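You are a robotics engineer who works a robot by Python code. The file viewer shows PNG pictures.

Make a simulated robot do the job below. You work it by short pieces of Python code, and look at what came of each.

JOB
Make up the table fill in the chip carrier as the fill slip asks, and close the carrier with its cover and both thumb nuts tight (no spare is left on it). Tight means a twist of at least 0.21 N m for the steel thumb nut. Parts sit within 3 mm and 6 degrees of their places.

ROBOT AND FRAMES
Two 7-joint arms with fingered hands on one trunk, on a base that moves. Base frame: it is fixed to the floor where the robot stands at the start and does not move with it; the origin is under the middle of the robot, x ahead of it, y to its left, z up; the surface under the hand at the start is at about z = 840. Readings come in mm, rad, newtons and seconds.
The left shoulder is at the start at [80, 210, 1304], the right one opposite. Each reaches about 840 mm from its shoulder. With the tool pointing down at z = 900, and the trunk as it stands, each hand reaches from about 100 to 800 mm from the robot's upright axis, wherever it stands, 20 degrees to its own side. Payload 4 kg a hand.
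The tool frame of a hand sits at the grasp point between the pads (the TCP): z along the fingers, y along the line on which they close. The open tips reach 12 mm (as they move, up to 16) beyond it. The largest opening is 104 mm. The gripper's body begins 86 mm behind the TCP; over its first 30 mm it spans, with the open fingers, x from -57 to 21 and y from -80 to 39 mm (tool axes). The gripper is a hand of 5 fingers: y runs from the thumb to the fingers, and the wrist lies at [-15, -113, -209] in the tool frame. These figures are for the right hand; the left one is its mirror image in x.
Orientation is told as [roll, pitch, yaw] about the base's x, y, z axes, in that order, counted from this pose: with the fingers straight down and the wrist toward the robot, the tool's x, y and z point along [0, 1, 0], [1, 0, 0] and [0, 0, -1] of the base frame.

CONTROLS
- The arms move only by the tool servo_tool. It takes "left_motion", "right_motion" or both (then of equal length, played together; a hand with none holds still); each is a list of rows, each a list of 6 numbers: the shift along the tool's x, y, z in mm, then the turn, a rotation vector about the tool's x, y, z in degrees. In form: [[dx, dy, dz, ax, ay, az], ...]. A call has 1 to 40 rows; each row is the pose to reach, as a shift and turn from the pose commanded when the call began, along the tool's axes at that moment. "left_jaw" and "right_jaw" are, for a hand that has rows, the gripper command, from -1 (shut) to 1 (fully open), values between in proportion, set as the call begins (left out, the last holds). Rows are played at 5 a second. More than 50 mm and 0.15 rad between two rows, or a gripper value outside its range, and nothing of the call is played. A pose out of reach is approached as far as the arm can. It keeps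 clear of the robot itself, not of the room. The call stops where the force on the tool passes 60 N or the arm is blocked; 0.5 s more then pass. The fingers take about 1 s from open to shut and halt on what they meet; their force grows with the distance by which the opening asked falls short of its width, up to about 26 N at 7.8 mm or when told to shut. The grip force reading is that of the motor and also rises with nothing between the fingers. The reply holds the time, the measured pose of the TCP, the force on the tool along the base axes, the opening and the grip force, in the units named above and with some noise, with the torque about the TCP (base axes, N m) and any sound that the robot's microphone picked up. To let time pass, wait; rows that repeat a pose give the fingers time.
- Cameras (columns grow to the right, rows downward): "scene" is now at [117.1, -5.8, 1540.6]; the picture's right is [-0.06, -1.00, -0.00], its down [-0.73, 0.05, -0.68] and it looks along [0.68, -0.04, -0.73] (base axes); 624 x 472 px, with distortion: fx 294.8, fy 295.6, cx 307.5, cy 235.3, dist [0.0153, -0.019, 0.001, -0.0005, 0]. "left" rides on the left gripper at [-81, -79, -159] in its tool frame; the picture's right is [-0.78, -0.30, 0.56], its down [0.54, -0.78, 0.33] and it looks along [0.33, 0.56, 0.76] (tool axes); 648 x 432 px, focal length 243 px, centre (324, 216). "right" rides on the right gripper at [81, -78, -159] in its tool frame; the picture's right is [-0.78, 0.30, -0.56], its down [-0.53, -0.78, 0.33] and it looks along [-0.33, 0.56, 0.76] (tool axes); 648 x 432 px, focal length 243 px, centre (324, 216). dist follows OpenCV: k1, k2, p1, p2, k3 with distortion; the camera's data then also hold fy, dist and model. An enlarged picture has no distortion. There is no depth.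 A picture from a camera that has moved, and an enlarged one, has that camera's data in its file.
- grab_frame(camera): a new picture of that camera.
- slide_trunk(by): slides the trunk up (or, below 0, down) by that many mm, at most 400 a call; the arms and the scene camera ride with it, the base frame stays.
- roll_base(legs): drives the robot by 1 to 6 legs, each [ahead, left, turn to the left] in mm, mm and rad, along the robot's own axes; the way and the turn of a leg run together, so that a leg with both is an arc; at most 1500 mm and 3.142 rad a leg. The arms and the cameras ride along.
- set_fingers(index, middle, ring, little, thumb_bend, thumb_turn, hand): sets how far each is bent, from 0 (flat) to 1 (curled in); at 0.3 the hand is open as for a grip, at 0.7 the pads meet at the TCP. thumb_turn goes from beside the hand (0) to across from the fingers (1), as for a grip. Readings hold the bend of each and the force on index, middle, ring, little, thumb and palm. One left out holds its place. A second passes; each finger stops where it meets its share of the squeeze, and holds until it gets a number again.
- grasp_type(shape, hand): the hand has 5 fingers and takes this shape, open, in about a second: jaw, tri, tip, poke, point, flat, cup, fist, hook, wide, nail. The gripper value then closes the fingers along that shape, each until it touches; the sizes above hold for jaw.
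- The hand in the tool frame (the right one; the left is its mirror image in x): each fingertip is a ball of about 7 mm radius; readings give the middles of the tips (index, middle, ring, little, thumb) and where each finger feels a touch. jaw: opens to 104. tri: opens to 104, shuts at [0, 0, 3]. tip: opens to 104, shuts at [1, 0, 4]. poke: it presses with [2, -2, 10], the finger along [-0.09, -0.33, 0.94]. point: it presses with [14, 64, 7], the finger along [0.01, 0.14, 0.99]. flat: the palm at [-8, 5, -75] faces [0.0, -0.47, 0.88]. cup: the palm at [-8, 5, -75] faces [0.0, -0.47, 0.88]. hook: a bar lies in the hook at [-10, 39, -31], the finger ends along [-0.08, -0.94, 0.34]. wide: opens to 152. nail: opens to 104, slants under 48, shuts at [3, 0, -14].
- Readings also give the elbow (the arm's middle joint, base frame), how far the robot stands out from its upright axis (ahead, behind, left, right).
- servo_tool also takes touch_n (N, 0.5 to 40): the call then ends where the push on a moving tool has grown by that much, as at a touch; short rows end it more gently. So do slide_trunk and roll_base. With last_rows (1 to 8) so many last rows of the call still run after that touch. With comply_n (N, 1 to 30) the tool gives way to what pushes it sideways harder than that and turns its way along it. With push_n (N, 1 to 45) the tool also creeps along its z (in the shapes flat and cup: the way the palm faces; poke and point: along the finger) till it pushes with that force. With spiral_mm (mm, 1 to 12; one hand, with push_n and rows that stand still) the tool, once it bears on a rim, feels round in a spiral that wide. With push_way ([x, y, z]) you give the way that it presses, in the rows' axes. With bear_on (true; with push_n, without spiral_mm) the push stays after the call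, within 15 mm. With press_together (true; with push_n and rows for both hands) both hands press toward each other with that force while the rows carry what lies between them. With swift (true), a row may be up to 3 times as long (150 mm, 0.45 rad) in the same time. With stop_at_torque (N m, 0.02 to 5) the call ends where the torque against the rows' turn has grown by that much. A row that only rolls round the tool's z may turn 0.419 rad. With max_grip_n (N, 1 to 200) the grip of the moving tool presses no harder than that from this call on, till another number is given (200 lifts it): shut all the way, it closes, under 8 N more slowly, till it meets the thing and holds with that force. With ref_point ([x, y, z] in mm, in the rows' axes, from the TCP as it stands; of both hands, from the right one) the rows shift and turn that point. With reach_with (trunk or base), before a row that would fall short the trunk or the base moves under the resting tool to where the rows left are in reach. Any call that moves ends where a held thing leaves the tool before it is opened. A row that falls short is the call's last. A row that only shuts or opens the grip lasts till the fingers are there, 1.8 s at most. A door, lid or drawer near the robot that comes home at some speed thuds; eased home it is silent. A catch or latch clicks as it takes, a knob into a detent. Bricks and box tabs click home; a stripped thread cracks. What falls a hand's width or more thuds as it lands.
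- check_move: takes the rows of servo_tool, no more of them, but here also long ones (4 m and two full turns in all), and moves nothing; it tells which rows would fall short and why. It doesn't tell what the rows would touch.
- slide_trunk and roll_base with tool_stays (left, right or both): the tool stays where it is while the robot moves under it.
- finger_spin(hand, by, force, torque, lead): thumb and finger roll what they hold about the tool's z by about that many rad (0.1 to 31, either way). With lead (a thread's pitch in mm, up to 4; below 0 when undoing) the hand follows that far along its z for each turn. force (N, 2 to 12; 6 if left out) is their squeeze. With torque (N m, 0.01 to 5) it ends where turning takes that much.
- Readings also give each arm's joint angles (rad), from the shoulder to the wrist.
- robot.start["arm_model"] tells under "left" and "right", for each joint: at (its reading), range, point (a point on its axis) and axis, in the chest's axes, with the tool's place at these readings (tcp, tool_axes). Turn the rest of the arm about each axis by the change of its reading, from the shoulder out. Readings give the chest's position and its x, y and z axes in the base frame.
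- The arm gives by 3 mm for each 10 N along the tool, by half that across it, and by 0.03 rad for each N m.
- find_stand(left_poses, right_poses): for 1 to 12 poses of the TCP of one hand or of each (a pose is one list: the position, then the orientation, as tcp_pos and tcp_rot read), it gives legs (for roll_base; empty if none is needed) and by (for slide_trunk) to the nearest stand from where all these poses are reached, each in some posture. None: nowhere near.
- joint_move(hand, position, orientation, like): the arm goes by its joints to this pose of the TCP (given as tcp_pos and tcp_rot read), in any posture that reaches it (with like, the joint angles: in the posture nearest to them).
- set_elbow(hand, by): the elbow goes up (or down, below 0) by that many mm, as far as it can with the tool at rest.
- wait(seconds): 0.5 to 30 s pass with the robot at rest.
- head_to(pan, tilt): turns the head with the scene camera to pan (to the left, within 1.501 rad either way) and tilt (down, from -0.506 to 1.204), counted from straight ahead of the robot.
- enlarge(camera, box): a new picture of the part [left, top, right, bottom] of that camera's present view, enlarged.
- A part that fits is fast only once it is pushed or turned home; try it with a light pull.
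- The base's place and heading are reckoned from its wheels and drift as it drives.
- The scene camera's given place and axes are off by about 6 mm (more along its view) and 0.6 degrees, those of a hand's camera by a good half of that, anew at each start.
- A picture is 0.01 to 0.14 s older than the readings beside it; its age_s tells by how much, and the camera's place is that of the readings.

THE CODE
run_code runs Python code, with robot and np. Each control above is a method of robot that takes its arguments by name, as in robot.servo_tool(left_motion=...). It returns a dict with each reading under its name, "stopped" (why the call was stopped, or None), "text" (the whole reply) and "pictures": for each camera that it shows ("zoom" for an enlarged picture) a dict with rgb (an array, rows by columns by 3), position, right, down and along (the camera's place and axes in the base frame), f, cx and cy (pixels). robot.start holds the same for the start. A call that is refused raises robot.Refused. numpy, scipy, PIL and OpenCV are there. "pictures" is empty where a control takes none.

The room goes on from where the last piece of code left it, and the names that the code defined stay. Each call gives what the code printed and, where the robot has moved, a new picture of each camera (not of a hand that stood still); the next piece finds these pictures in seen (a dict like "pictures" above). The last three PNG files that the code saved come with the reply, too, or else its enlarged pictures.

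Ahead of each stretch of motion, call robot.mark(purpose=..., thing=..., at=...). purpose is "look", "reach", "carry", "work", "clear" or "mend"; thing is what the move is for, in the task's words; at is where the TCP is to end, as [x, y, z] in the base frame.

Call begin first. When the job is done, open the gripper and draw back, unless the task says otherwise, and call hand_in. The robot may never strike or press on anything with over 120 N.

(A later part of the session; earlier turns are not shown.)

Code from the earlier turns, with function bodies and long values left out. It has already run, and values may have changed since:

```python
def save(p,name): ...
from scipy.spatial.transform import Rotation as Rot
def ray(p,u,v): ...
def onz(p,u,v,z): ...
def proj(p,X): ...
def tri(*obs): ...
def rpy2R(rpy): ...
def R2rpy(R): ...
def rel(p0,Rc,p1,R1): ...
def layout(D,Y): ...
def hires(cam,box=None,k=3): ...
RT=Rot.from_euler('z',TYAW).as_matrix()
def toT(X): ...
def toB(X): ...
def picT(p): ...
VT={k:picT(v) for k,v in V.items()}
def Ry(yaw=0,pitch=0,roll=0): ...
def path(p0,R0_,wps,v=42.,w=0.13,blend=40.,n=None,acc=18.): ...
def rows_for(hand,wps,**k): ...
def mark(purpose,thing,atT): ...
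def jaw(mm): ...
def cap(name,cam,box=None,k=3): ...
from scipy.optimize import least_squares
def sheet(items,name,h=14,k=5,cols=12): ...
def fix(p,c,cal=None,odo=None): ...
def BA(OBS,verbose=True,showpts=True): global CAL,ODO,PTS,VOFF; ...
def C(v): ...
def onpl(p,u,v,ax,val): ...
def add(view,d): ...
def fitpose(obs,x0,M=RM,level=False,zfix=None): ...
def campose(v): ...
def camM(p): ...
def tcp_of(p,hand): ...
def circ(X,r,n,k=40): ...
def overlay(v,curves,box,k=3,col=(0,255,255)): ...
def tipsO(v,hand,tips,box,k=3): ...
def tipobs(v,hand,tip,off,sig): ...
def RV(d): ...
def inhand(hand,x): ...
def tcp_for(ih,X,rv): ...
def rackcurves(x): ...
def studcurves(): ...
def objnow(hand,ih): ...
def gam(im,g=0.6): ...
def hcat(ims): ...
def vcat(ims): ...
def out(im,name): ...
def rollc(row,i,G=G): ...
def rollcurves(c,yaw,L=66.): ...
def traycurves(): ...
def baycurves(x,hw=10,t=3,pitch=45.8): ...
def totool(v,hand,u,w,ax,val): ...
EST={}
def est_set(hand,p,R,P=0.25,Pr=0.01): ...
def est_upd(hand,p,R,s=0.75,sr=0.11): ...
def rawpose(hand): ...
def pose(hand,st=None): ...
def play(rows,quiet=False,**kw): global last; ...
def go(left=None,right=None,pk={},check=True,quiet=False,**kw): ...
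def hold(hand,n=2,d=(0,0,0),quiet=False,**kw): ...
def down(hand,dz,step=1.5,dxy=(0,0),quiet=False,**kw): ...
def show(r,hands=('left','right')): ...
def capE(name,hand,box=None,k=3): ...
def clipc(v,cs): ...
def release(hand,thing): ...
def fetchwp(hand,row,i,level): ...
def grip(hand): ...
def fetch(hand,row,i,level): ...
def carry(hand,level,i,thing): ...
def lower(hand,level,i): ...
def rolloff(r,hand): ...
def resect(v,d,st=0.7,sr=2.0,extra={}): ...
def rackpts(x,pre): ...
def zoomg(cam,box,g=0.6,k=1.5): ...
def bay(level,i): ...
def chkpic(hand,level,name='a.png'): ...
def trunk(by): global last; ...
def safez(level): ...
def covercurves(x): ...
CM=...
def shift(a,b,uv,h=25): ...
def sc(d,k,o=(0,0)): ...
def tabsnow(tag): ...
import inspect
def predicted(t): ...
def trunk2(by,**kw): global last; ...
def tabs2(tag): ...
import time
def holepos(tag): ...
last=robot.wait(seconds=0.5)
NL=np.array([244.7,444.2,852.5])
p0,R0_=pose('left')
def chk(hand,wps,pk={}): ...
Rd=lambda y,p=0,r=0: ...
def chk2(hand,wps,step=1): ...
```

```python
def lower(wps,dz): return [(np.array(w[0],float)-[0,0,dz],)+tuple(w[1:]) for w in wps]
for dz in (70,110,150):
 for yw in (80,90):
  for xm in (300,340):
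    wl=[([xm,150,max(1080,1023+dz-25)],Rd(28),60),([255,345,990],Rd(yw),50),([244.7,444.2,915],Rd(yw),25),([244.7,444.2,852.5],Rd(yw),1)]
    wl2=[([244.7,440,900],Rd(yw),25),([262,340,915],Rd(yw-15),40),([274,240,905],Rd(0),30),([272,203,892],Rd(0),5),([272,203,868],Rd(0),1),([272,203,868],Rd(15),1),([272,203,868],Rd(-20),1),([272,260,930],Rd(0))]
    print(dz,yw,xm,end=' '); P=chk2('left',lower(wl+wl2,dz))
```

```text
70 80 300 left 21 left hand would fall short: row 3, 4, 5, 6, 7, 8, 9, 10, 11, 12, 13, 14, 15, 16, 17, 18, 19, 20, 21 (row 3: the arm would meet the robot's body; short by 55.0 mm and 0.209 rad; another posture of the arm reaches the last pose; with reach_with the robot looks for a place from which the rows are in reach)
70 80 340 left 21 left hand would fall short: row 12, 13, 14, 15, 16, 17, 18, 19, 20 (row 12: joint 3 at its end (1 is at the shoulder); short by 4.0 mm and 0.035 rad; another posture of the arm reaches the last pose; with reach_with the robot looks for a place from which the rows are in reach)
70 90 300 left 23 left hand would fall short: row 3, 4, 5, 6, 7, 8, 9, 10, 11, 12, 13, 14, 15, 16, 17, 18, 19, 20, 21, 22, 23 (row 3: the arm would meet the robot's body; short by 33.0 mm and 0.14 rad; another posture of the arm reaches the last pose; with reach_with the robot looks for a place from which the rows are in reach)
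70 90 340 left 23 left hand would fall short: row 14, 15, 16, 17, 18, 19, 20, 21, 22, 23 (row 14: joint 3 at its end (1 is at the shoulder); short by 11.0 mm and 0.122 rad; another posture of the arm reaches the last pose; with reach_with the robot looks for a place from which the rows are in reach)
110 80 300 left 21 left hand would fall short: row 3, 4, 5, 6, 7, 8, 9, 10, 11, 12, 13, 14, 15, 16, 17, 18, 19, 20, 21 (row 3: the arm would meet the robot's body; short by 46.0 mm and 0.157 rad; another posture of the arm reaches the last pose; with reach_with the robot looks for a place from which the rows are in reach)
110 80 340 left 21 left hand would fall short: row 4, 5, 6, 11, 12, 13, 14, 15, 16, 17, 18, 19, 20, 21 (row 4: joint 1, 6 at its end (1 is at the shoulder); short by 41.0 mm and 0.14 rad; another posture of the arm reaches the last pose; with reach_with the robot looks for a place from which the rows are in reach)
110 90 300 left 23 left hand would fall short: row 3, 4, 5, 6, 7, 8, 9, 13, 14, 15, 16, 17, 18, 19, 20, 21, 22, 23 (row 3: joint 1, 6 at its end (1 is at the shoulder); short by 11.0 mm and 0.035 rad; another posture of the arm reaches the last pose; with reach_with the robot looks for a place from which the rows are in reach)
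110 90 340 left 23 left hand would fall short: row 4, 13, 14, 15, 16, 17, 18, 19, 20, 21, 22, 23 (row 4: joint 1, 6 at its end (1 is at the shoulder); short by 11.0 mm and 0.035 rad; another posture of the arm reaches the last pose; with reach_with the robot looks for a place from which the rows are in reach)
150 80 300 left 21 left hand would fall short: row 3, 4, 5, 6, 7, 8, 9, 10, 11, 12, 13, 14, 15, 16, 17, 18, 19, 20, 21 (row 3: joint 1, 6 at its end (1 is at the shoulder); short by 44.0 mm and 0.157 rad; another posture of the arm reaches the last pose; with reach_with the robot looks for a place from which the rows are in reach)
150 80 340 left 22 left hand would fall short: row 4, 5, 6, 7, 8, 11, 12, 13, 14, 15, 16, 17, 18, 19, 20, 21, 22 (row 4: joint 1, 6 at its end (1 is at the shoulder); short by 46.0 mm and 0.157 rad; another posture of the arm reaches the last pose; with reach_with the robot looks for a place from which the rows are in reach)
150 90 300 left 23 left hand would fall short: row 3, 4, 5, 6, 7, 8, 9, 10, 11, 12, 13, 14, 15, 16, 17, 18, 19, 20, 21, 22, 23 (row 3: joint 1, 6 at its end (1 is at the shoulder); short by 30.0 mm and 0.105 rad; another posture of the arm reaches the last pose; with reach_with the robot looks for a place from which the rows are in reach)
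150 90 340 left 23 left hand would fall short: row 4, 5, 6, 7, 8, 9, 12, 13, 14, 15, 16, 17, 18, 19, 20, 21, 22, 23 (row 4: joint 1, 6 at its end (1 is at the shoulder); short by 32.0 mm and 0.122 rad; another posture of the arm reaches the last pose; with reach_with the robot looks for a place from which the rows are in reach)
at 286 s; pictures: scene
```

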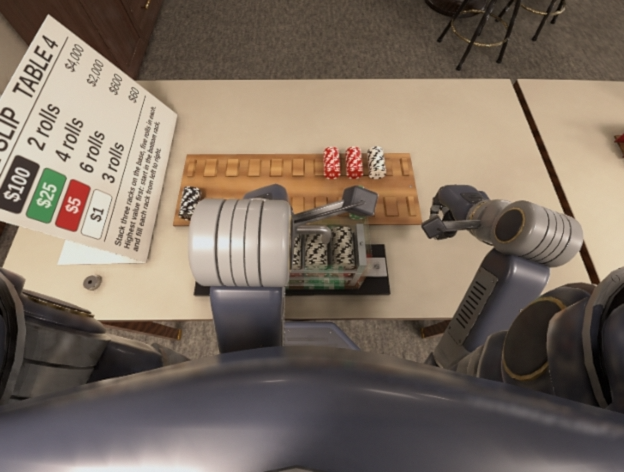

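```python
AM=robot.start['arm_model']
def FK(hand,q):
    m=AM[hand]; T=np.eye(4); pts=[]
    for i in range(7):
        a=np.array(m['axis'][i]); a=a/np.linalg.norm(a); pt=np.array(m['point'][i])
        pts.append(T[:3,:3]@pt+T[:3,3])
        R=Rot.from_rotvec(a*(q[i]-m['at'][i])).as_matrix(); E=np.eye(4); E[:3,:3]=R; E[:3,3]=pt-R@pt; T=T@E
    return T[:3,:3]@np.array(m['tcp'])+T[:3,3], T[:3,:3]@np.array(m['tool_axes']).T, np.array(pts)
def chestT(dz=0):
    cp=toT(np.array(last['chest position']))+[0,0,dz]; ca=RT.T@np.array(last['chest axes']).T; return cp,ca
cp,ca=chestT(); q0=np.array(last['left_joint angles'])
p,R,pts=FK('left',q0); print(cp, cp+ca@p, np.degrees(R2rpy(ca@R)), (cp+pts@ca.T).round(0))
def IK(hand,P,Rw,dz,qi,w=1e-3):
    cp,ca=chestT(dz); rg=np.array(AM[hand]['range'])
    def f(q):
        p,R,_=FK(hand,q); return np.r_[cp+ca@p-P,200*Rot.from_matrix(ca@R@Rw.T).as_rotvec(),w*100*(q-qi)]
    s=least_squares(f,np.clip(qi,rg[:,0]+1e-3,rg[:,1]-1e-3),bounds=(rg[:,0],rg[:,1])); q=s.x
    return q,np.linalg.norm(s.fun[:6]),cp+ca@FK(hand,q)[2][3]
qh=np.array(AM['left']['at'])
for dz in (0,80,130):
    for nm,P,yw in (('above',[272,25,1023+max(dz,55)],15),('via',[350,150,1080],25),('via2',[330,230,1060],40),('nut80',[244.7,444.2,852.5],80),('nut65',[244.7,444.2,852.5],65),('stud',[272,203,870],0)):
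        for qi in (q0,qh):
            q,e,el=IK('left',np.array(P,float),Rd(yw),dz,qi); print(dz,nm,q.round(2),round(e,1),el.round(0))
```

```text
[   1.28   -2.62 1221.2 ] [ 268.53   25.29 1023.6 ] [-7.52  6.06 15.39] [[  79.  207. 1291.]
 [  79.  208. 1221.]
 [  62.  152. 1153.]
 [  11.   36.  984.]
 [  58.   50. 1069.]
 [ 169.   42. 1240.]
 [ 206.   44. 1180.]]
0 above [-1.8   0.9   0.65  2.25 -1.56 -2.    0.14] 0.0 [  16.  -10. 1023.]
0 above [-1.79  0.9   0.65  2.25 -1.55 -2.01  0.14] 0.0 [  18.   -9. 1022.]
0 via [-1.28  1.01  0.79  2.34 -1.37 -1.88 -0.25] 0.0 [ 135.  -33. 1050.]
0 via [-1.16  0.92  0.67  2.34 -1.3  -2.01 -0.22] 0.0 [ 158.   -9. 1028.]
0 via2 [-1.11  0.96  0.89  2.45 -1.35 -1.84 -0.28] 0.0 [ 170.  -13. 1038.]
0 via2 [-0.96  0.83  0.74  2.45 -1.27 -2.01 -0.23] 0.0 [ 188.   26. 1009.]
0 nut80 [-1.21  0.45  2.25  2.18 -0.49 -1.23  0.2 ] 0.0 [114.  70. 956.]
0 nut80 [ 0.39 -0.25  0.33  2.18 -0.33 -1.44  0.67] 0.0 [ -5. 167. 935.]
0 nut65 [-0.33 -0.56  0.91  2.2   0.01 -1.33  0.75] 0.0 [-87. 248. 974.]
0 nut65 [ 0.45 -0.3   0.4   2.2  -0.09 -1.31  0.34] 0.0 [-13. 155. 940.]
0 stud [-1.43  1.17  2.57  2.46  0.11 -1.29 -1.5 ] 2.9 [ 106.  -74. 1120.]
0 stud [-0.01 -0.72  0.08  2.46  0.07 -1.09 -0.04] 0.0 [-134.  209. 1009.]
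80 above [-1.87  0.64  0.78  2.28 -1.31 -2.01  0.36] 1.6 [  16.   52. 1052.]
80 above [-1.87  0.64  0.78  2.28 -1.31 -2.01  0.36] 1.6 [  16.   52. 1052.]
80 via [-1.48  0.59  1.09  2.38 -0.99 -1.82  0.08] 0.0 [  76.   47. 1047.]
80 via [-1.18  0.41  0.73  2.38 -0.85 -2.01  0.23] 0.0 [ 107.  105. 1020.]
80 via2 [-1.45  0.45  1.32  2.46 -0.88 -1.81  0.17] 0.0 [  75.   80. 1029.]
80 via2 [-1.06  0.21  0.86  2.46 -0.72 -2.01  0.37] 0.0 [  90.  157. 1005.]
80 nut80 [-1.34  0.49  2.47  1.96 -0.46 -0.94  0.26] 0.0 [ 103.   55. 1043.]
80 nut80 [ 0.39 -0.35  0.28  1.96 -0.37 -1.16  0.84] 0.0 [ -30.  157. 1026.]
80 nut65 [-1.32  0.47  2.57  1.98 -0.13 -0.94 -0.2 ] 0.0 [ 106.   58. 1042.]
80 nut65 [ 0.44 -0.39  0.35  1.98 -0.14 -1.01  0.46] 0.0 [ -38.  146. 1031.]
80 stud [-1.43  1.03  2.57  2.2   0.07 -1.17 -1.43] 24.6 [ 104.  -57. 1160.]
80 stud [-0.05 -0.76  0.07  2.2   0.05 -0.8  -0.  ] 0.0 [-142.  218. 1097.]
130 above [-1.87  0.64  0.78  2.28 -1.31 -2.01  0.36] 1.6 [  16.   52. 1102.]
130 above [-1.87  0.64  0.78  2.28 -1.31 -2.01  0.36] 1.6 [  16.   52. 1102.]
130 via [-1.8   0.33  1.41  2.34 -0.76 -1.75  0.36] 0.0 [  38.  120. 1067.]
130 via [-0.28  0.08 -0.24  2.34 -0.54 -1.96  0.63] 0.0 [  84.  211. 1051.]
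130 via2 [-1.25 -0.19  0.94  2.4  -0.42 -1.91  0.83] 0.0 [  43.  268. 1059.]
130 via2 [-0.12 -0.11 -0.12  2.4  -0.54 -1.83  0.67] 0.0 [  27.  216. 1055.]
130 nut80 [-1.38  0.47  2.54  1.8  -0.46 -0.79  0.33] 0.0 [  97.   58. 1091.]
130 nut80 [ 0.38 -0.35  0.26  1.8  -0.42 -1.02  0.93] 0.0 [ -32.  157. 1076.]
130 nut65 [-1.22  0.5   2.57  1.81 -0.08 -0.77 -0.31] 0.0 [ 123.   55. 1096.]
130 nut65 [ 0.43 -0.4   0.32  1.81 -0.19 -0.85  0.53] 0.0 [ -39.  146. 1082.]
130 stud [-1.43  0.93  2.57  2.02  0.06 -1.09 -1.4 ] 35.6 [ 103.  -42. 1186.]
130 stud [-0.07 -0.73  0.07  2.03  0.04 -0.65  0.02] 0.0 [-136.  222. 1141.]
at 286 s; pictures: none, as the robot has not moved
```

```python
import itertools,re
def chk3(hand,wps):
    p0,R0_=pose(hand); P=path(p0,R0_,wps,v=60,w=0.22,acc=70); rows=[[float(x) for x in rel(p0,R0_,a,b)] for a,b in P]
    c=robot.check_move(**{hand+'_motion':rows}); t=c['text'].split('\n')[0]
    if 'every row' in t: return 'OK %d'%len(rows)
    m=re.search(r'\(row (\d+): ([^;]*); short by ([\d.]+)',t)
    return 'row %s/%d %s %s at %s'%(m.group(1),len(rows),m.group(2)[:22],m.group(3),P[int(m.group(1))-1][0].round(0)) if m else t[:100]
t0=time.time()
for dz,xa,yawA,xb,yawB in itertools.product((80,120),(330,370),(10,),(330,370),(0,25)):
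    wl=[([xa,120,1023+dz-10],Rd(yawA),60),([xb,265,1040],Rd(yawB),60),([250,350,980],Rd(78),40),([244.7,444.2,915],Rd(78),25),([244.7,444.2,852.5],Rd(78),1)]
    wl2=[([244.7,440,900],Rd(78),25),([262,340,915],Rd(63),40),([274,240,905],Rd(0),30),([272,203,892],Rd(0),5),([272,203,868],Rd(0),1),([272,203,868],Rd(15),1),([272,203,868],Rd(-20),1)]
    print(dz,xa,yawA,xb,yawB,chk3('left',lower(wl+wl2,dz)))
print(time.time()-t0)
```

```text
80 330 10 330 0 row 3/26 the arm would meet the 30.0 at [330. 178. 992.]
80 330 10 330 25 row 4/24 the arm would meet the 52.0 at [329. 235. 971.]
80 330 10 370 0 row 17/26 joint 3 at its end (1  3.0 at [265. 312. 832.]
80 330 10 370 25 row 16/24 joint 3 at its end (1  20.0 at [268. 293. 830.]
80 370 10 330 0 row 7/26 the arm would meet the 3.0 at [298. 299. 936.]
80 370 10 330 25 row 16/24 joint 3 at its end (1  19.0 at [267. 295. 831.]
80 370 10 370 0 row 18/26 joint 3 at its end (1  21.0 at [268. 294. 830.]
80 370 10 370 25 row 16/24 joint 3 at its end (1  20.0 at [267. 295. 831.]
120 330 10 330 0 row 3/26 the arm would meet the 20.0 at [330. 175. 978.]
120 330 10 330 25 row 14/24 joint 3 at its end (1  3.0 at [262. 336. 794.]
120 330 10 370 0 row 16/26 joint 3 at its end (1  6.0 at [263. 335. 794.]
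120 330 10 370 25 row 15/24 joint 3 at its end (1  23.0 at [265. 315. 793.]
120 370 10 330 0 row 17/27 joint 3 at its end (1  16.0 at [263. 328. 794.]
120 370 10 330 25 row 15/25 joint 3 at its end (1  12.0 at [263. 330. 794.]
120 370 10 370 0 row 17/27 joint 3 at its end (1  16.0 at [263. 328. 794.]
120 370 10 370 25 row 15/25 joint 3 at its end (1  12.0 at [263. 330. 794.]
19.603266716003418
at 286 s; pictures: scene
```

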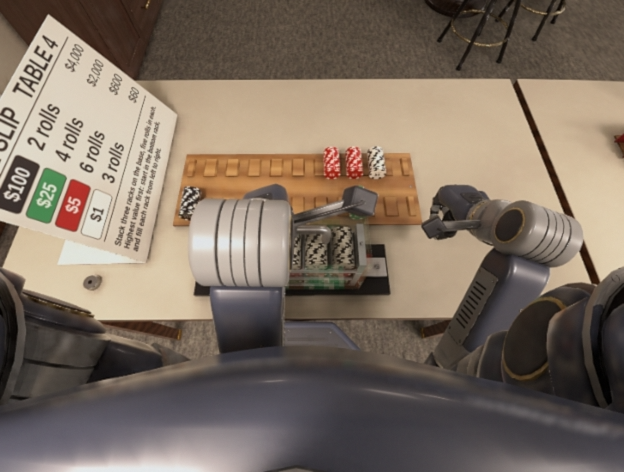

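```python
def sweep(qa,qb,dz,n=10,hand='left'):
    cp,ca=chestT(dz)
    for s in np.linspace(0,1,n+1):
        q=qa+(qb-qa)*s; p,R,pts=FK(hand,q); P=cp+ca@p; Rw=ca@R
        print('  ',round(s,1),P.round(0),np.degrees(R2rpy(Rw)).round(0),'cam',(P+Rw@[-81,-79,-159]).round(0),'elb',(cp+ca@pts[3]).round(0),'wr',(cp+ca@pts[5]).round(0))
for dz in (100,):
  for P,yw in (([300,230,1090],45),([250,330,1030],75),([244.7,420,960],78)):
    q,e,el=IK('left',np.array(P,float),Rd(yw),dz,qh); print(dz,P,yw,q.round(2),round(e,1)); sweep(q0,q,dz)
```

```text
100 [300, 230, 1090] 45 [ 1.54 -0.57 -1.75  2.54 -1.08 -1.78  0.17] 0.0
   0.0 [ 269.   25. 1124.] [-8.  6. 15.] cam [ 226.  -48. 1299.] elb [  11.   36. 1084.] wr [ 169.   42. 1340.]
   0.1 [ 324.   74. 1148.] [-6. -7. 22.] cam [ 258.  -22. 1305.] elb [  75.   58. 1061.] wr [ 184.   57. 1341.]
   0.2 [ 355.  128. 1163.] [ -1. -16.  26.] cam [ 280.    5. 1294.] elb [ 116.  100. 1043.] wr [ 196.   71. 1331.]
   0.3 [ 366.  180. 1165.] [  7. -23.  27.] cam [ 295.   32. 1271.] elb [ 128.  150. 1031.] wr [ 205.   87. 1314.]
   0.4 [ 359.  225. 1153.] [ 16. -24.  27.] cam [ 301.   61. 1241.] elb [ 115.  192. 1023.] wr [ 210.  103. 1294.]
   0.5 [ 340.  259. 1132.] [ 22. -22.  27.] cam [ 298.   85. 1211.] elb [  83.  215. 1021.] wr [ 210.  119. 1275.]
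   0.6 [ 313.  277. 1106.] [ 26. -16.  29.] cam [ 288.  102. 1188.] elb [  44.  214. 1023.] wr [ 207.  131. 1262.]
   0.7 [ 287.  277. 1082.] [25. -9. 32.] cam [ 278.  107. 1178.] elb [  13.  189. 1029.] wr [ 202.  139. 1257.]
   0.8 [ 271.  262. 1067.] [19. -4. 35.] cam [ 276.  106. 1185.] elb [  -0.  145. 1038.] wr [ 201.  143. 1262.]
   0.9 [ 276.  241. 1069.] [11. -0. 40.] cam [ 285.  106. 1209.] elb [  13.   94. 1051.] wr [ 204.  149. 1277.]
   1.0 [ 300.  230. 1090.] [-0. -0. 45.] cam [ 301.  117. 1249.] elb [  54.   49. 1067.] wr [ 209.  160. 1299.]
100 [250, 330, 1030] 75 [ 0.1  -0.25  0.03  2.5  -0.62 -1.9   0.87] 0.0
   0.0 [ 269.   25. 1124.] [-8.  6. 15.] cam [ 226.  -48. 1299.] elb [  11.   36. 1084.] wr [ 169.   42. 1340.]
   0.1 [ 306.   57. 1127.] [-8.  1. 23.] cam [ 258.  -24. 1298.] elb [  50.   50. 1067.] wr [ 187.   57. 1334.]
   0.2 [ 334.   94. 1129.] [-9. -3. 29.] cam [ 285.    2. 1294.] elb [  80.   73. 1052.] wr [ 203.   74. 1327.]
   0.3 [ 352.  134. 1127.] [-9. -7. 36.] cam [ 306.   31. 1287.] elb [  99.  102. 1041.] wr [ 215.   92. 1318.]
   0.4 [ 361.  175. 1122.] [-8. -9. 41.] cam [ 322.   62. 1277.] elb [ 107.  133. 1031.] wr [ 225.  112. 1307.]
   0.5 [ 361.  214. 1114.] [ -7. -10.  47.] cam [ 333.   93. 1264.] elb [ 104.  163. 1025.] wr [ 231.  133. 1296.]
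   0.6 [ 352.  251. 1102.] [ -5. -11.  52.] cam [ 338.  125. 1250.] elb [  91.  189. 1022.] wr [ 233.  154. 1284.]
   0.7 [ 335.  283. 1086.] [ -4. -10.  57.] cam [ 337.  156. 1235.] elb [  69.  206. 1021.] wr [ 232.  175. 1272.]
   0.8 [ 311.  308. 1069.] [-2. -8. 63.] cam [ 332.  185. 1219.] elb [  43.  215. 1023.] wr [ 226.  194. 1260.]
   0.9 [ 282.  324. 1049.] [-1. -4. 69.] cam [ 321.  211. 1203.] elb [  14.  212. 1028.] wr [ 217.  211. 1249.]
   1.0 [ 250.  330. 1030.] [ 0.  0. 75.] cam [ 308.  233. 1189.] elb [ -14.  198. 1035.] wr [ 206.  224. 1239.]
100 [244.7, 420, 960] 78 [ 0.36 -0.31  0.27  2.24 -0.35 -1.46  0.72] 0.0
   0.0 [ 269.   25. 1124.] [-8.  6. 15.] cam [ 226.  -48. 1299.] elb [  11.   36. 1084.] wr [ 169.   42. 1340.]
   0.1 [ 320.   61. 1125.] [-7. -0. 22.] cam [ 269.  -25. 1293.] elb [  54.   51. 1066.] wr [ 198.   56. 1330.]
   0.2 [ 359.  105. 1124.] [-7. -6. 29.] cam [ 307.    5. 1283.] elb [  86.   76. 1051.] wr [ 224.   75. 1318.]
   0.3 [ 387.  156. 1119.] [ -5. -10.  35.] cam [ 338.   41. 1269.] elb [ 105.  108. 1039.] wr [ 247.  100. 1304.]
   0.4 [ 401.  209. 1109.] [ -4. -12.  40.] cam [ 361.   83. 1252.] elb [ 110.  141. 1030.] wr [ 264.  130. 1288.]
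   0.5 [ 402.  262. 1094.] [ -2. -14.  46.] cam [ 376.  128. 1233.] elb [ 103.  171. 1024.] wr [ 275.  164. 1270.]
   0.6 [ 390.  313. 1074.] [ -0. -13.  51.] cam [ 381.  174. 1211.] elb [  84.  193. 1021.] wr [ 277.  200. 1251.]
   0.7 [ 366.  357. 1049.] [  1. -12.  57.] cam [ 375.  220. 1188.] elb [  58.  205. 1021.] wr [ 271.  235. 1231.]
   0.8 [ 331.  391. 1021.] [ 1. -9. 63.] cam [ 360.  262. 1164.] elb [  28.  204. 1025.] wr [ 256.  267. 1211.]
   0.9 [289. 413. 991.] [ 1. -5. 70.] cam [ 337.  298. 1141.] elb [   0.  190. 1032.] wr [ 234.  294. 1190.]
   1.0 [245. 420. 960.] [ 0.  0. 78.] cam [ 308.  326. 1119.] elb [ -22.  164. 1042.] wr [ 206.  312. 1169.]
at 286 s; pictures: none, as the robot has not moved
```

```python
pl=pose('left')[0]
mark('clear','cover',pl+[0,0,100])
hold('left',1,left_jaw=jaw(52))
print(last['left_fingertips'],last['left_finger forces'])
assert max(last['left_finger forces'][:5])<3 or True
cap('s55','scene',[310,230,414,308],6)
if last['left_opening']>40 and abs(last['left_wrist_force'][2])<2.5:
    last=robot.slide_trunk(by=100,tool_stays='right')
    for h in ('left','right'):
        e=EST[h]; e['p']=e['p']+[0,0,100*(h=='left')]; e['P']=e['P']+9; e['Pr']=e['Pr']+0.1; est_upd(h,*pose(h,last),s=1.1,sr=0.15)
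    show(last); print(last['chest position'],last['left_joint angles'],last['right_joint angles'])
```

```text
t=288.1 
  left T [ 271.2   23.3 1022.8] rpy [-7.22  6.19 15.41] F [0.7, 0.6, 2.4] M [0.07, -0.02, -0.01] open 51.1 ff [0.1, 0.0, 1.4, 0.0, 0.0] elb [ 10.  36. 984.]
   touch [None, None, [30.1, 13.0, -29.1], None, None]
  > left_mean force: [-0.34, 0.68, -0.12]
[[-8.8, 33.3, 3.7], [8.9, 33.5, 4.0], [25.1, -7.5, -55.4], [36.3, -9.5, -61.6], [0.4, -33.7, 3.9]] [0.1, 0.0, 1.4, 0.1, 0.0, 0.0]
t=290.1 
  left T [ 272.1   24.4 1121.5] rpy [-7.22  6.19 15.41] F [0.8, 0.3, 0.2] M [-0.01, 0.03, 0.01] open 51.2 ff [0.0, 0.0, 0.1, 0.1, 0.0] elb [  13.   37. 1086.]
  right T [ 343.1 -259.8  914.9] rpy [ 0.11 -0.06  0.06] F [0.2, 0.1, -0.7] M [-0.01, 0.0, 0.01] open 25.0 ff [8.5, 0.1, 0.0, 8.3, 0.0] elb [ -35. -150. 1052.]
   touch [[-0.8, 14.7, 4.0], None, None, None, [-0.8, -15.8, 2.7]]
[314.9, 28.8, 1320.8] [-1.862, 0.703, 0.88, 2.363, -1.204, -2.007, 0.337] [0.524, -0.38, -0.098, 2.135, 0.25, -1.173, -0.476]
at 290 s; pictures: scene, left, 1536_zoom.png, 1537_zoom.png, 1538_zoom.png
```

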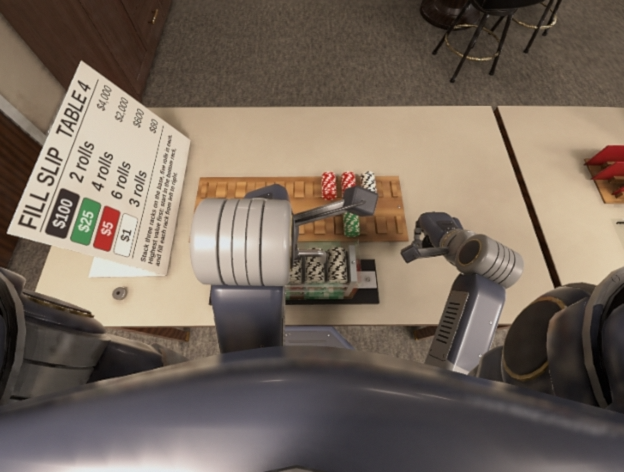

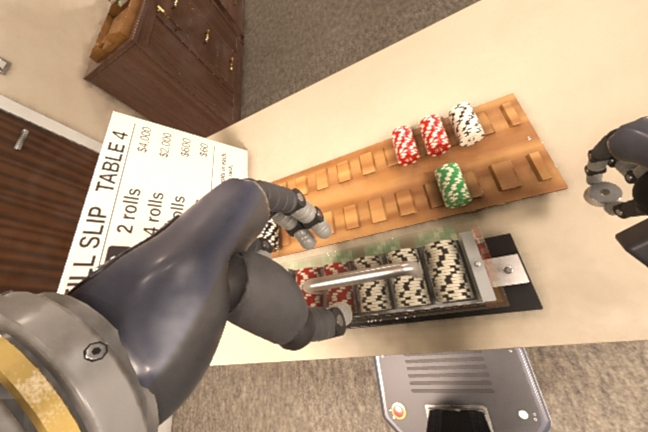

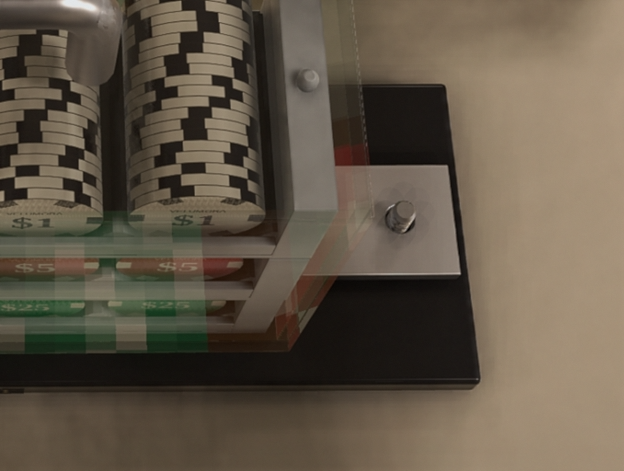

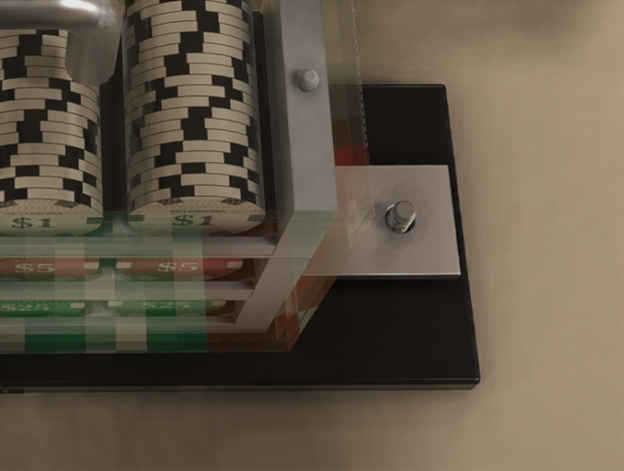

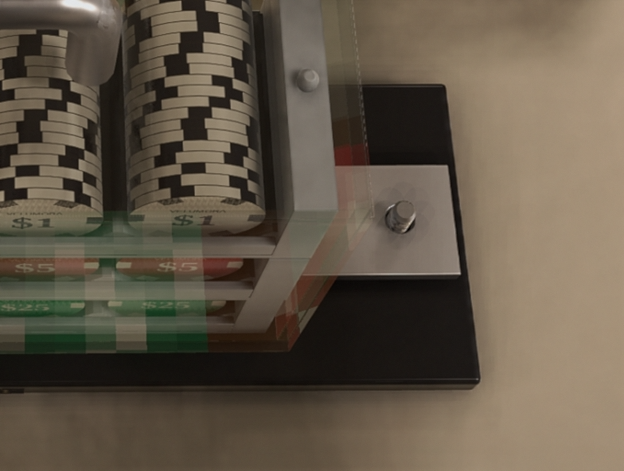

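```python
P=np.array([250,330,1010.]); Rw=Rd(76)
q,e,el=IK('left',P,Rw,0,qh); print(q.round(2),e); sweep(np.array(last['left_joint angles']),q,0,5)
mark('reach','left thumb nut',NL)
last=robot.joint_move(hand='left',position=[float(x) for x in toB(P)],orientation=[float(x) for x in R2rpy(RT@Rw)],like=[float(x) for x in q])
est_set('left',P,Rw,P=4,Pr=0.1); est_upd('left',*pose('left',last),s=1.1,sr=0.15)
show(last,['left']); print(last['left_joint angles'],last['chest position'])
```

```text
[ 0.11 -0.32  0.02  2.45 -0.61 -1.82  0.95] 0.00016470219166082132
   0.0 [ 269.   24. 1122.] [-7.  6. 15.] cam [ 227.  -50. 1298.] elb [  11.   35. 1084.] wr [ 171.   40. 1339.]
   0.2 [ 339.   94. 1128.] [-8. -4. 30.] cam [ 288.   -0. 1290.] elb [  79.   76. 1050.] wr [ 205.   70. 1323.]
   0.4 [ 369.  177. 1119.] [ -7. -11.  42.] cam [ 327.   60. 1270.] elb [ 104.  140. 1029.] wr [ 229.  109. 1300.]
   0.6 [ 359.  255. 1094.] [ -5. -12.  52.] cam [ 344.  125. 1239.] elb [  81.  196. 1021.] wr [ 239.  152. 1273.]
   0.8 [ 315.  312. 1055.] [-2. -9. 63.] cam [ 336.  186. 1203.] elb [  26.  218. 1025.] wr [ 231.  194. 1245.]
   1.0 [ 250.  330. 1010.] [ 0.  0. 76.] cam [ 309.  234. 1169.] elb [ -34.  194. 1043.] wr [ 208.  224. 1219.]
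t=294.9 
  left T [ 249.3  330.6 1011.1] rpy [ 0.23 -0.06 76.03] F [0.3, -0.7, -0.6] M [-0.03, -0.01, 0.02] open 51.2 ff [0.1, 0.1, 0.0, 0.1, 0.1] elb [ -36.  194. 1044.]
[0.119, -0.33, 0.007, 2.461, -0.618, -1.817, 0.953] [315.1, 30.5, 1320.8]
at 295 s; pictures: scene, left
```

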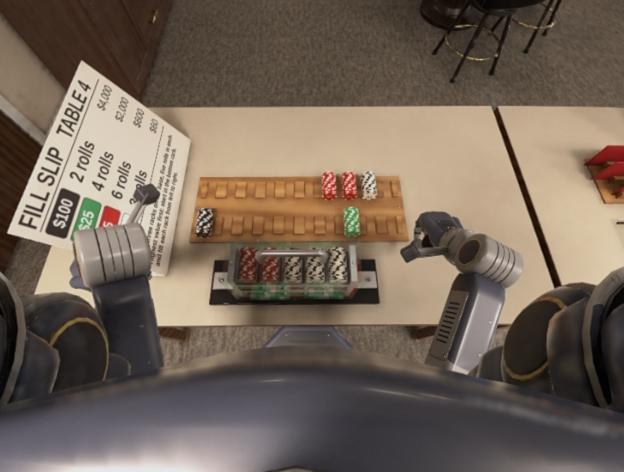

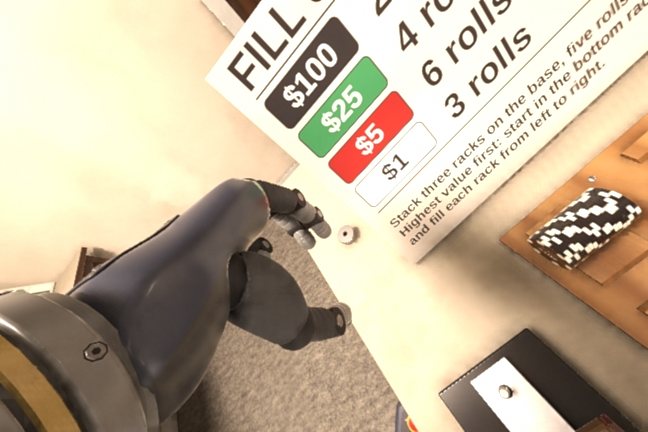

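```python
cap('s56','scene',[195,235,395,315],6); capE('l56','left',[300,190,600,430],4)
save(VT['s56'],'a.png'); save(VT['l56'],'b.png')
for v in ('s56','l56'):
    P={**PTS,'NL':NL}; P={n:P[n] for n in P if n in ('stR','stL','bFR','bNR','bNL','bFL','trNL','NL')}
    uv=proj(C(v),np.array(list(P.values())))
    H,W=VT[v]['rgb'].shape[:2]
    print(v,{n:tuple(u.round(0)) for n,u in zip(P,uv) if 0<u[0]<W and 0<u[1]<H})
```

```text
s56 {'stR': (1040.0, 259.0), 'stL': (147.0, 265.0), 'bFL': (118.0, 151.0), 'bFR': (1078.0, 145.0), 'bNR': (1105.0, 407.0), 'bNL': (86.0, 414.0)}
l56 {'trNL': (797.0, 193.0), 'stL': (809.0, 808.0), 'bFL': (904.0, 550.0), 'bNL': (554.0, 814.0), 'NL': (177.0, 172.0)}
at 295 s; pictures: a.png, b.png
```

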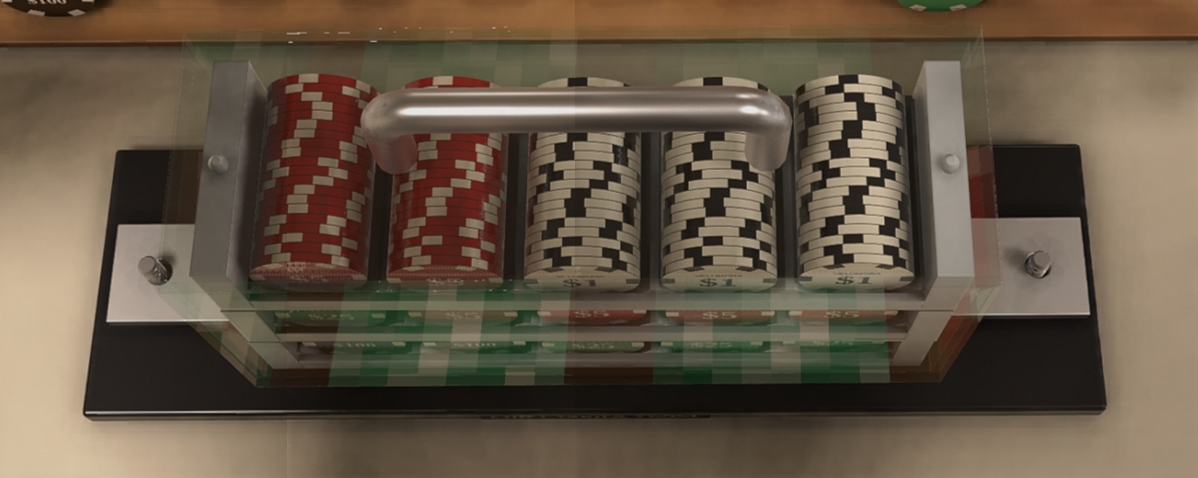

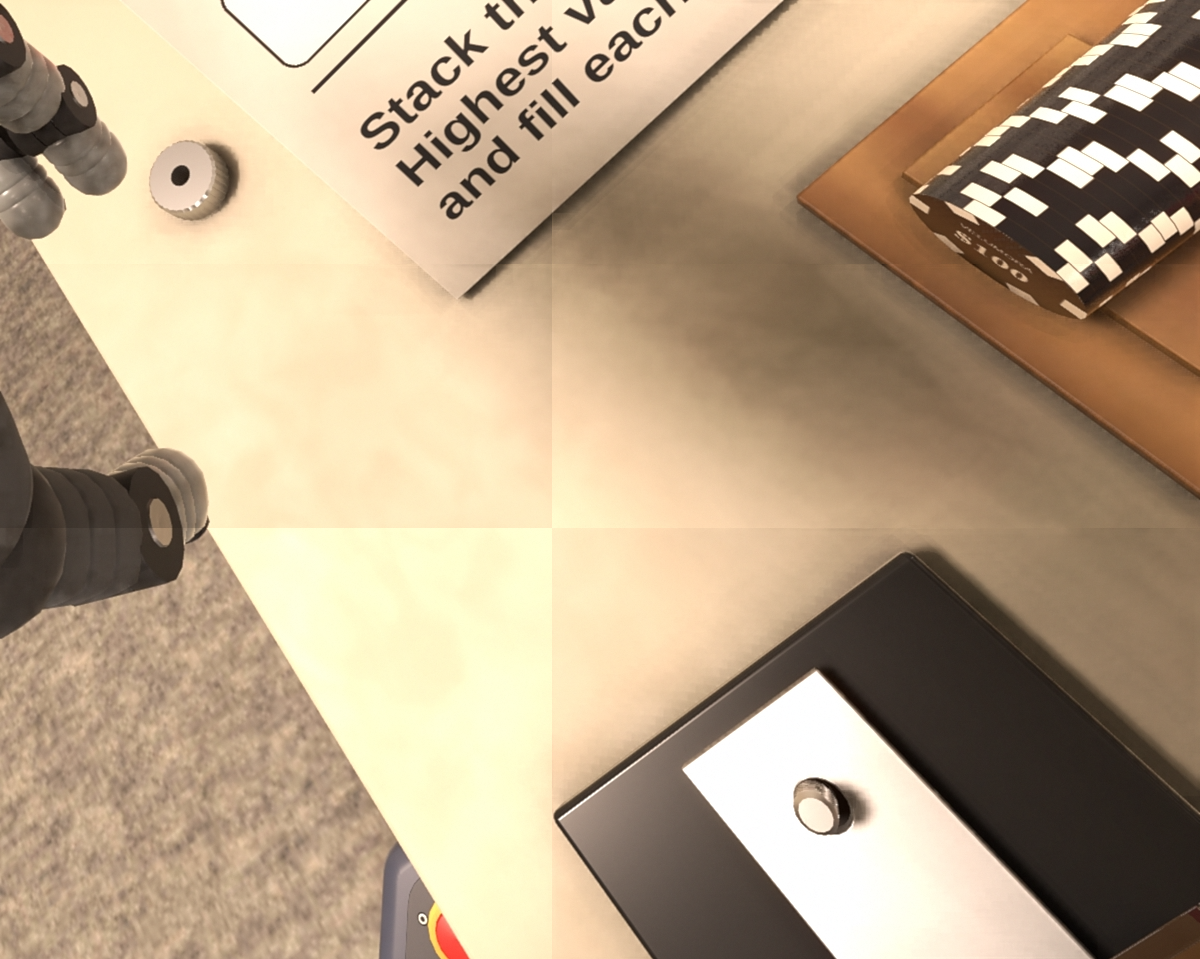

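```python
resect('l56',{'trNL':(799,199),'stL':(816,814),'bFL':(907,552),'bNL':(555,817)})
resect('s56',{'stR':(1040,259),'stL':(147,264),'bFL':(116,150),'bFR':(1079,145),'bNR':(1106,408),'bNL':(84,413)})
print('nut',onz(C('l56'),180,176,852.3), tri((C('l56'),180,176),(C('s54'),303,311)))
print('board foot',onz(C('l56'),460,298,841))
CM['TFL']=(44.7,134.4,147.0)
xc=fitpose({'s56':{'LFO':(118,224),'LNO':(107,320),'RFO':(1083,217),'RNO':(1090,314)},'l56':{'LFO':(817,669),'LNO':(683,769)}},[273,28,852,0,0,0],M=CM)
print(tri((C('l56'),817,669),(C('s56'),118,224)),tri((C('l56'),683,769),(C('s56'),107,320)))
wl=[([244.7,425,935],Rd(78),35),([244.7,444.2,885],Rd(78),15),([244.7,444.2,852.5],Rd(78),1)]
wl2=[([244.7,440,900],Rd(78),25),([262,340,915],Rd(63),40),([274,240,905],Rd(0),30),([272,203,892],Rd(0),5),([272,203,868],Rd(0),1),([272,203,868],Rd(15),1),([272,203,868],Rd(-20),1)]
print(chk3('left',wl+wl2))
print(chk3('right',[([290,-165,900],Rd(0)),([275.6,-145.8,890],Rd(0)),([275.6,-145.8,870],Rd(0)),([275.6,-145.8,870],Rd(-20)),([275.6,-145.8,870],Rd(20))]))
```

```text
l56 off [-0.42 -0.37  0.24  1.67  0.    0.01] res [ 0.7 -3.3 -3.1 -1.3 -0.2  2.2  1.4  1.2]
s56 off [-0.07  0.13  0.88 -0.1  -0.12 -1.36] res [ 0.3  0.6 -1.   0.3  1.6  0.4 -0.8 -0.2 -0.5 -0.7  0.6 -0.2]
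nut [244.7  443.33 852.3 ] (array([244.9, 442.7, 853.6]), [0.2, 0.2])
board foot [290.21 341.88 841.  ]
   s56 {'LFO': (0.1, -1.4), 'LNO': (0.4, 0.7), 'RFO': (-1.2, 0.1), 'RNO': (1.4, -0.0)}
   l56 {'LFO': (-0.1, -0.0), 'LNO': (-0.1, -0.1)}
pose [275.44  25.75 848.99   0.96  -1.86   0.69] ± [0.32 0.11 0.9  0.27 1.57 0.08]
(array([292.5, 220.5, 857.7]), [0.2, 0.2]) (array([253.2, 220. , 857.9]), [0.0, 0.0])
OK 16
OK 7
at 295 s; pictures: scene
```

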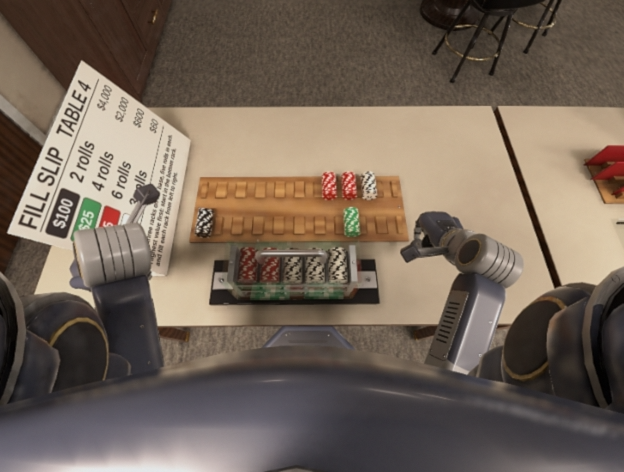

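```python
NL=np.array([244.8,443.6,852.5])
mark('reach','left thumb nut',NL)
last=robot.grasp_type(shape='tip',hand='left')
go(left=[([244.8,425,935],Rd(78),35),([244.8,443.6,895],Rd(78),15),([244.8,443.6,876],Rd(78))],
   right=[([292,-163,897],Rd(0))],pk=dict(v=36,acc=14),left_jaw=jaw(45))
capE('l57','left',[250,170,420,340],6); capE('r57','right',[190,200,380,350],6)
save(VT['l57'],'a.png'); save(VT['r57'],'b.png')
print(proj(C('l57'),NL[None]), proj(C('r57'),PTS['stR'][None]))
print(last['left_fingertips'])
```

```text
t=298.6 
  left T [245.8 443.6 875.7] rpy [-0.29  0.06 77.75] F [-0.6, 0.1, 0.3] M [-0.02, -0.03, 0.01] open 45.4 ff [0.2, 0.0, 0.0, 0.0, 0.0] elb [ -41.  165. 1047.]
  right T [ 293.2 -165.1  897.2] rpy [ 0.   -0.17  0.06] F [-0.2, -1.2, -0.5] M [0.01, -0.01, -0.01] open 23.8 ff [8.9, 0.0, 0.1, 8.8, 0.0] elb [-119. -132. 1108.]
   touch [[-0.2, 14.3, 4.5], None, None, None, [-0.8, -16.2, 2.5]]
[[533.99 626.96]] [[525.33 461.13]]
[[0.7, 29.7, 3.7], [8.4, -3.1, -46.6], [25.1, -7.5, -55.4], [36.3, -9.5, -61.6], [0.1, -30.5, 3.0]]
at 299 s; pictures: scene, right, left, a.png, b.png
```

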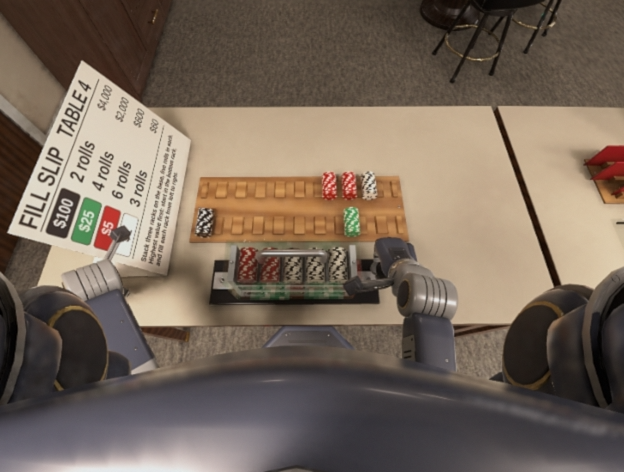

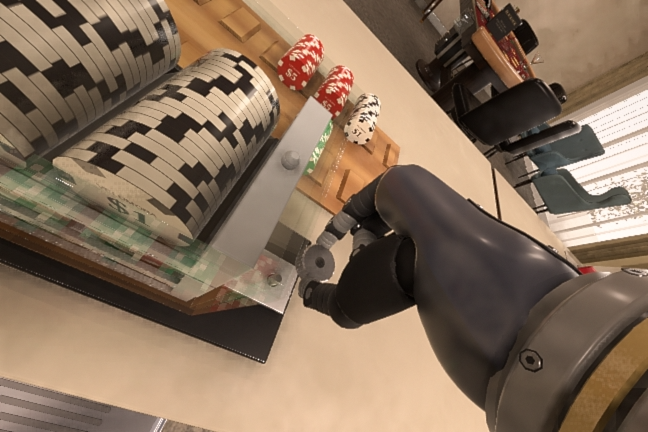

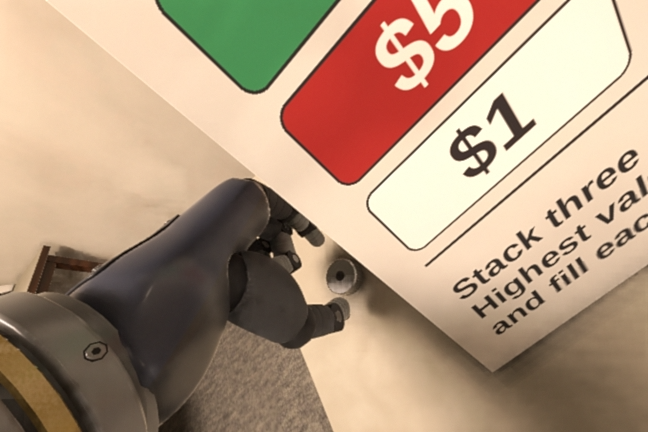

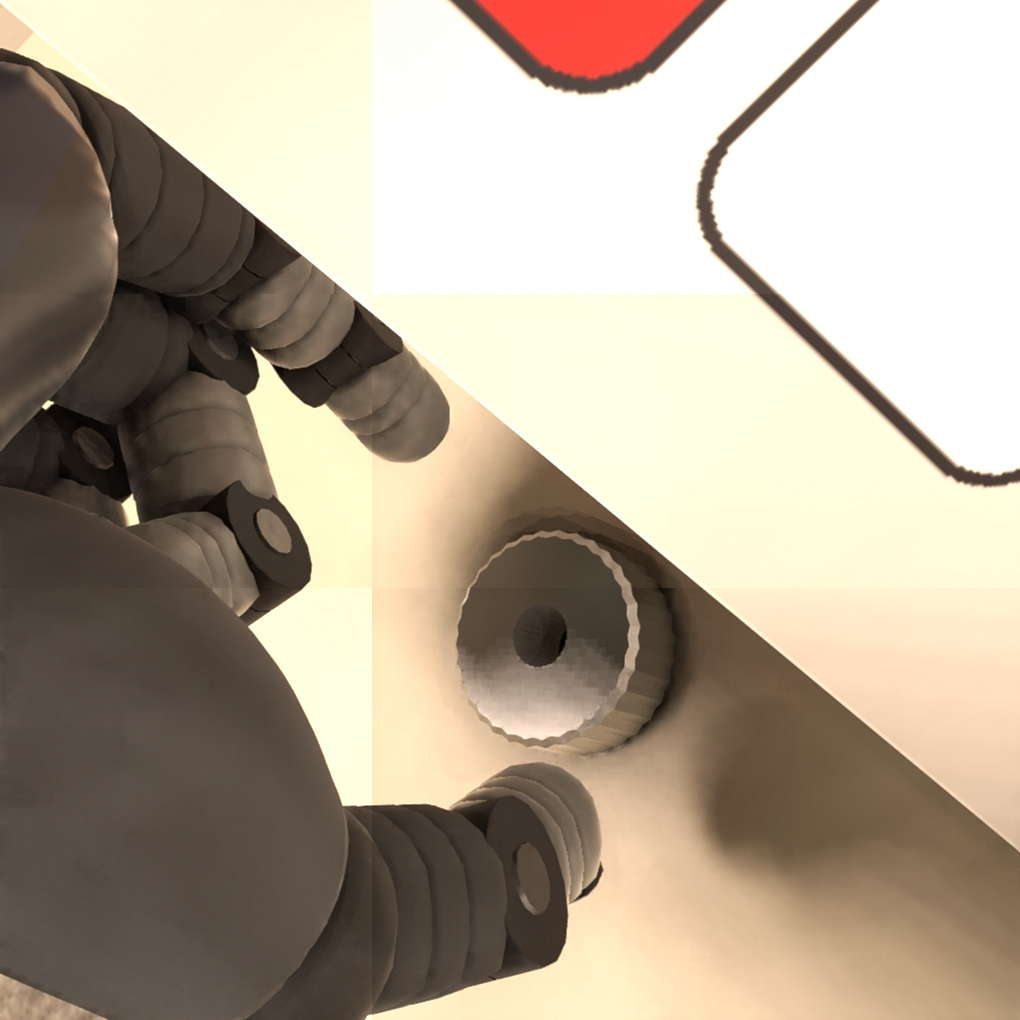

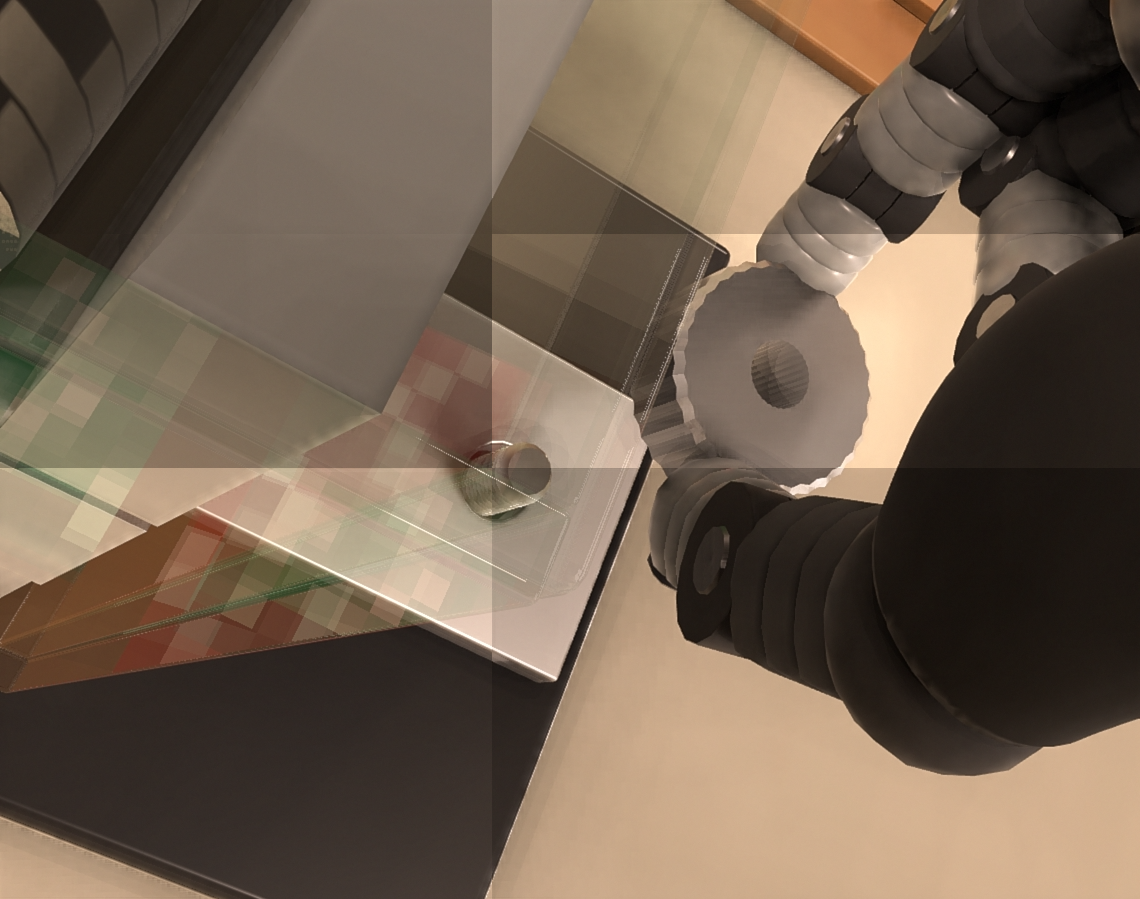

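```python
pl,Rl=pose('left'); pr,Rr=pose('right')
nl=onz(C('l57'),540,635,852.5); print('left nut',nl,'tcp',pl.round(1),np.degrees(R2rpy(Rl)).round(1))
sr=onz(C('r57'),530,466,871.7); print('stud',sr,'tcp',pr.round(1),np.degrees(R2rpy(Rr)).round(1))
cs=[]
for z in (-1,0.5,2):
    n=onz(C('r57'),780,373,pr[2]-z); print(z,n.round(1),(Rr.T@(n-pr)).round(1))
n=onz(C('r57'),780,373,pr[2]-0.5)
out(hcat([overlay('r57',[circ(n,15,[0,0,1]),circ(n,4.25,[0,0,1]),circ(n-[0,0,12],15,[0,0,1]),circ(sr,3,[0,0,1]),circ(sr-[0,0,13.9],4,[0,0,1])],np.array([430,220,900,560]),2),
 overlay('l57',[circ(nl,15,[0,0,1]),circ(nl,4.25,[0,0,1]),circ(nl-[0,0,12],15,[0,0,1])],np.array([400,470,740,810]),2)]),'a.png')
```

```text
left nut [244.94 442.08 852.5 ] tcp [245.1 443.4 875.8] [-0.2 -0.  77.8]
stud [ 274.05 -147.03  871.7 ] tcp [ 292.5 -163.3  897.1] [ 0.  -0.1  0. ]
-1 [ 290.9 -163.4  898.1] [-0.1 -1.6 -1. ]
0.5 [ 291.6 -164.1  896.6] [-0.9 -0.9  0.5]
2 [ 292.4 -164.9  895.1] [-1.6 -0.2  2. ]
at 299 s; pictures: a.png
```

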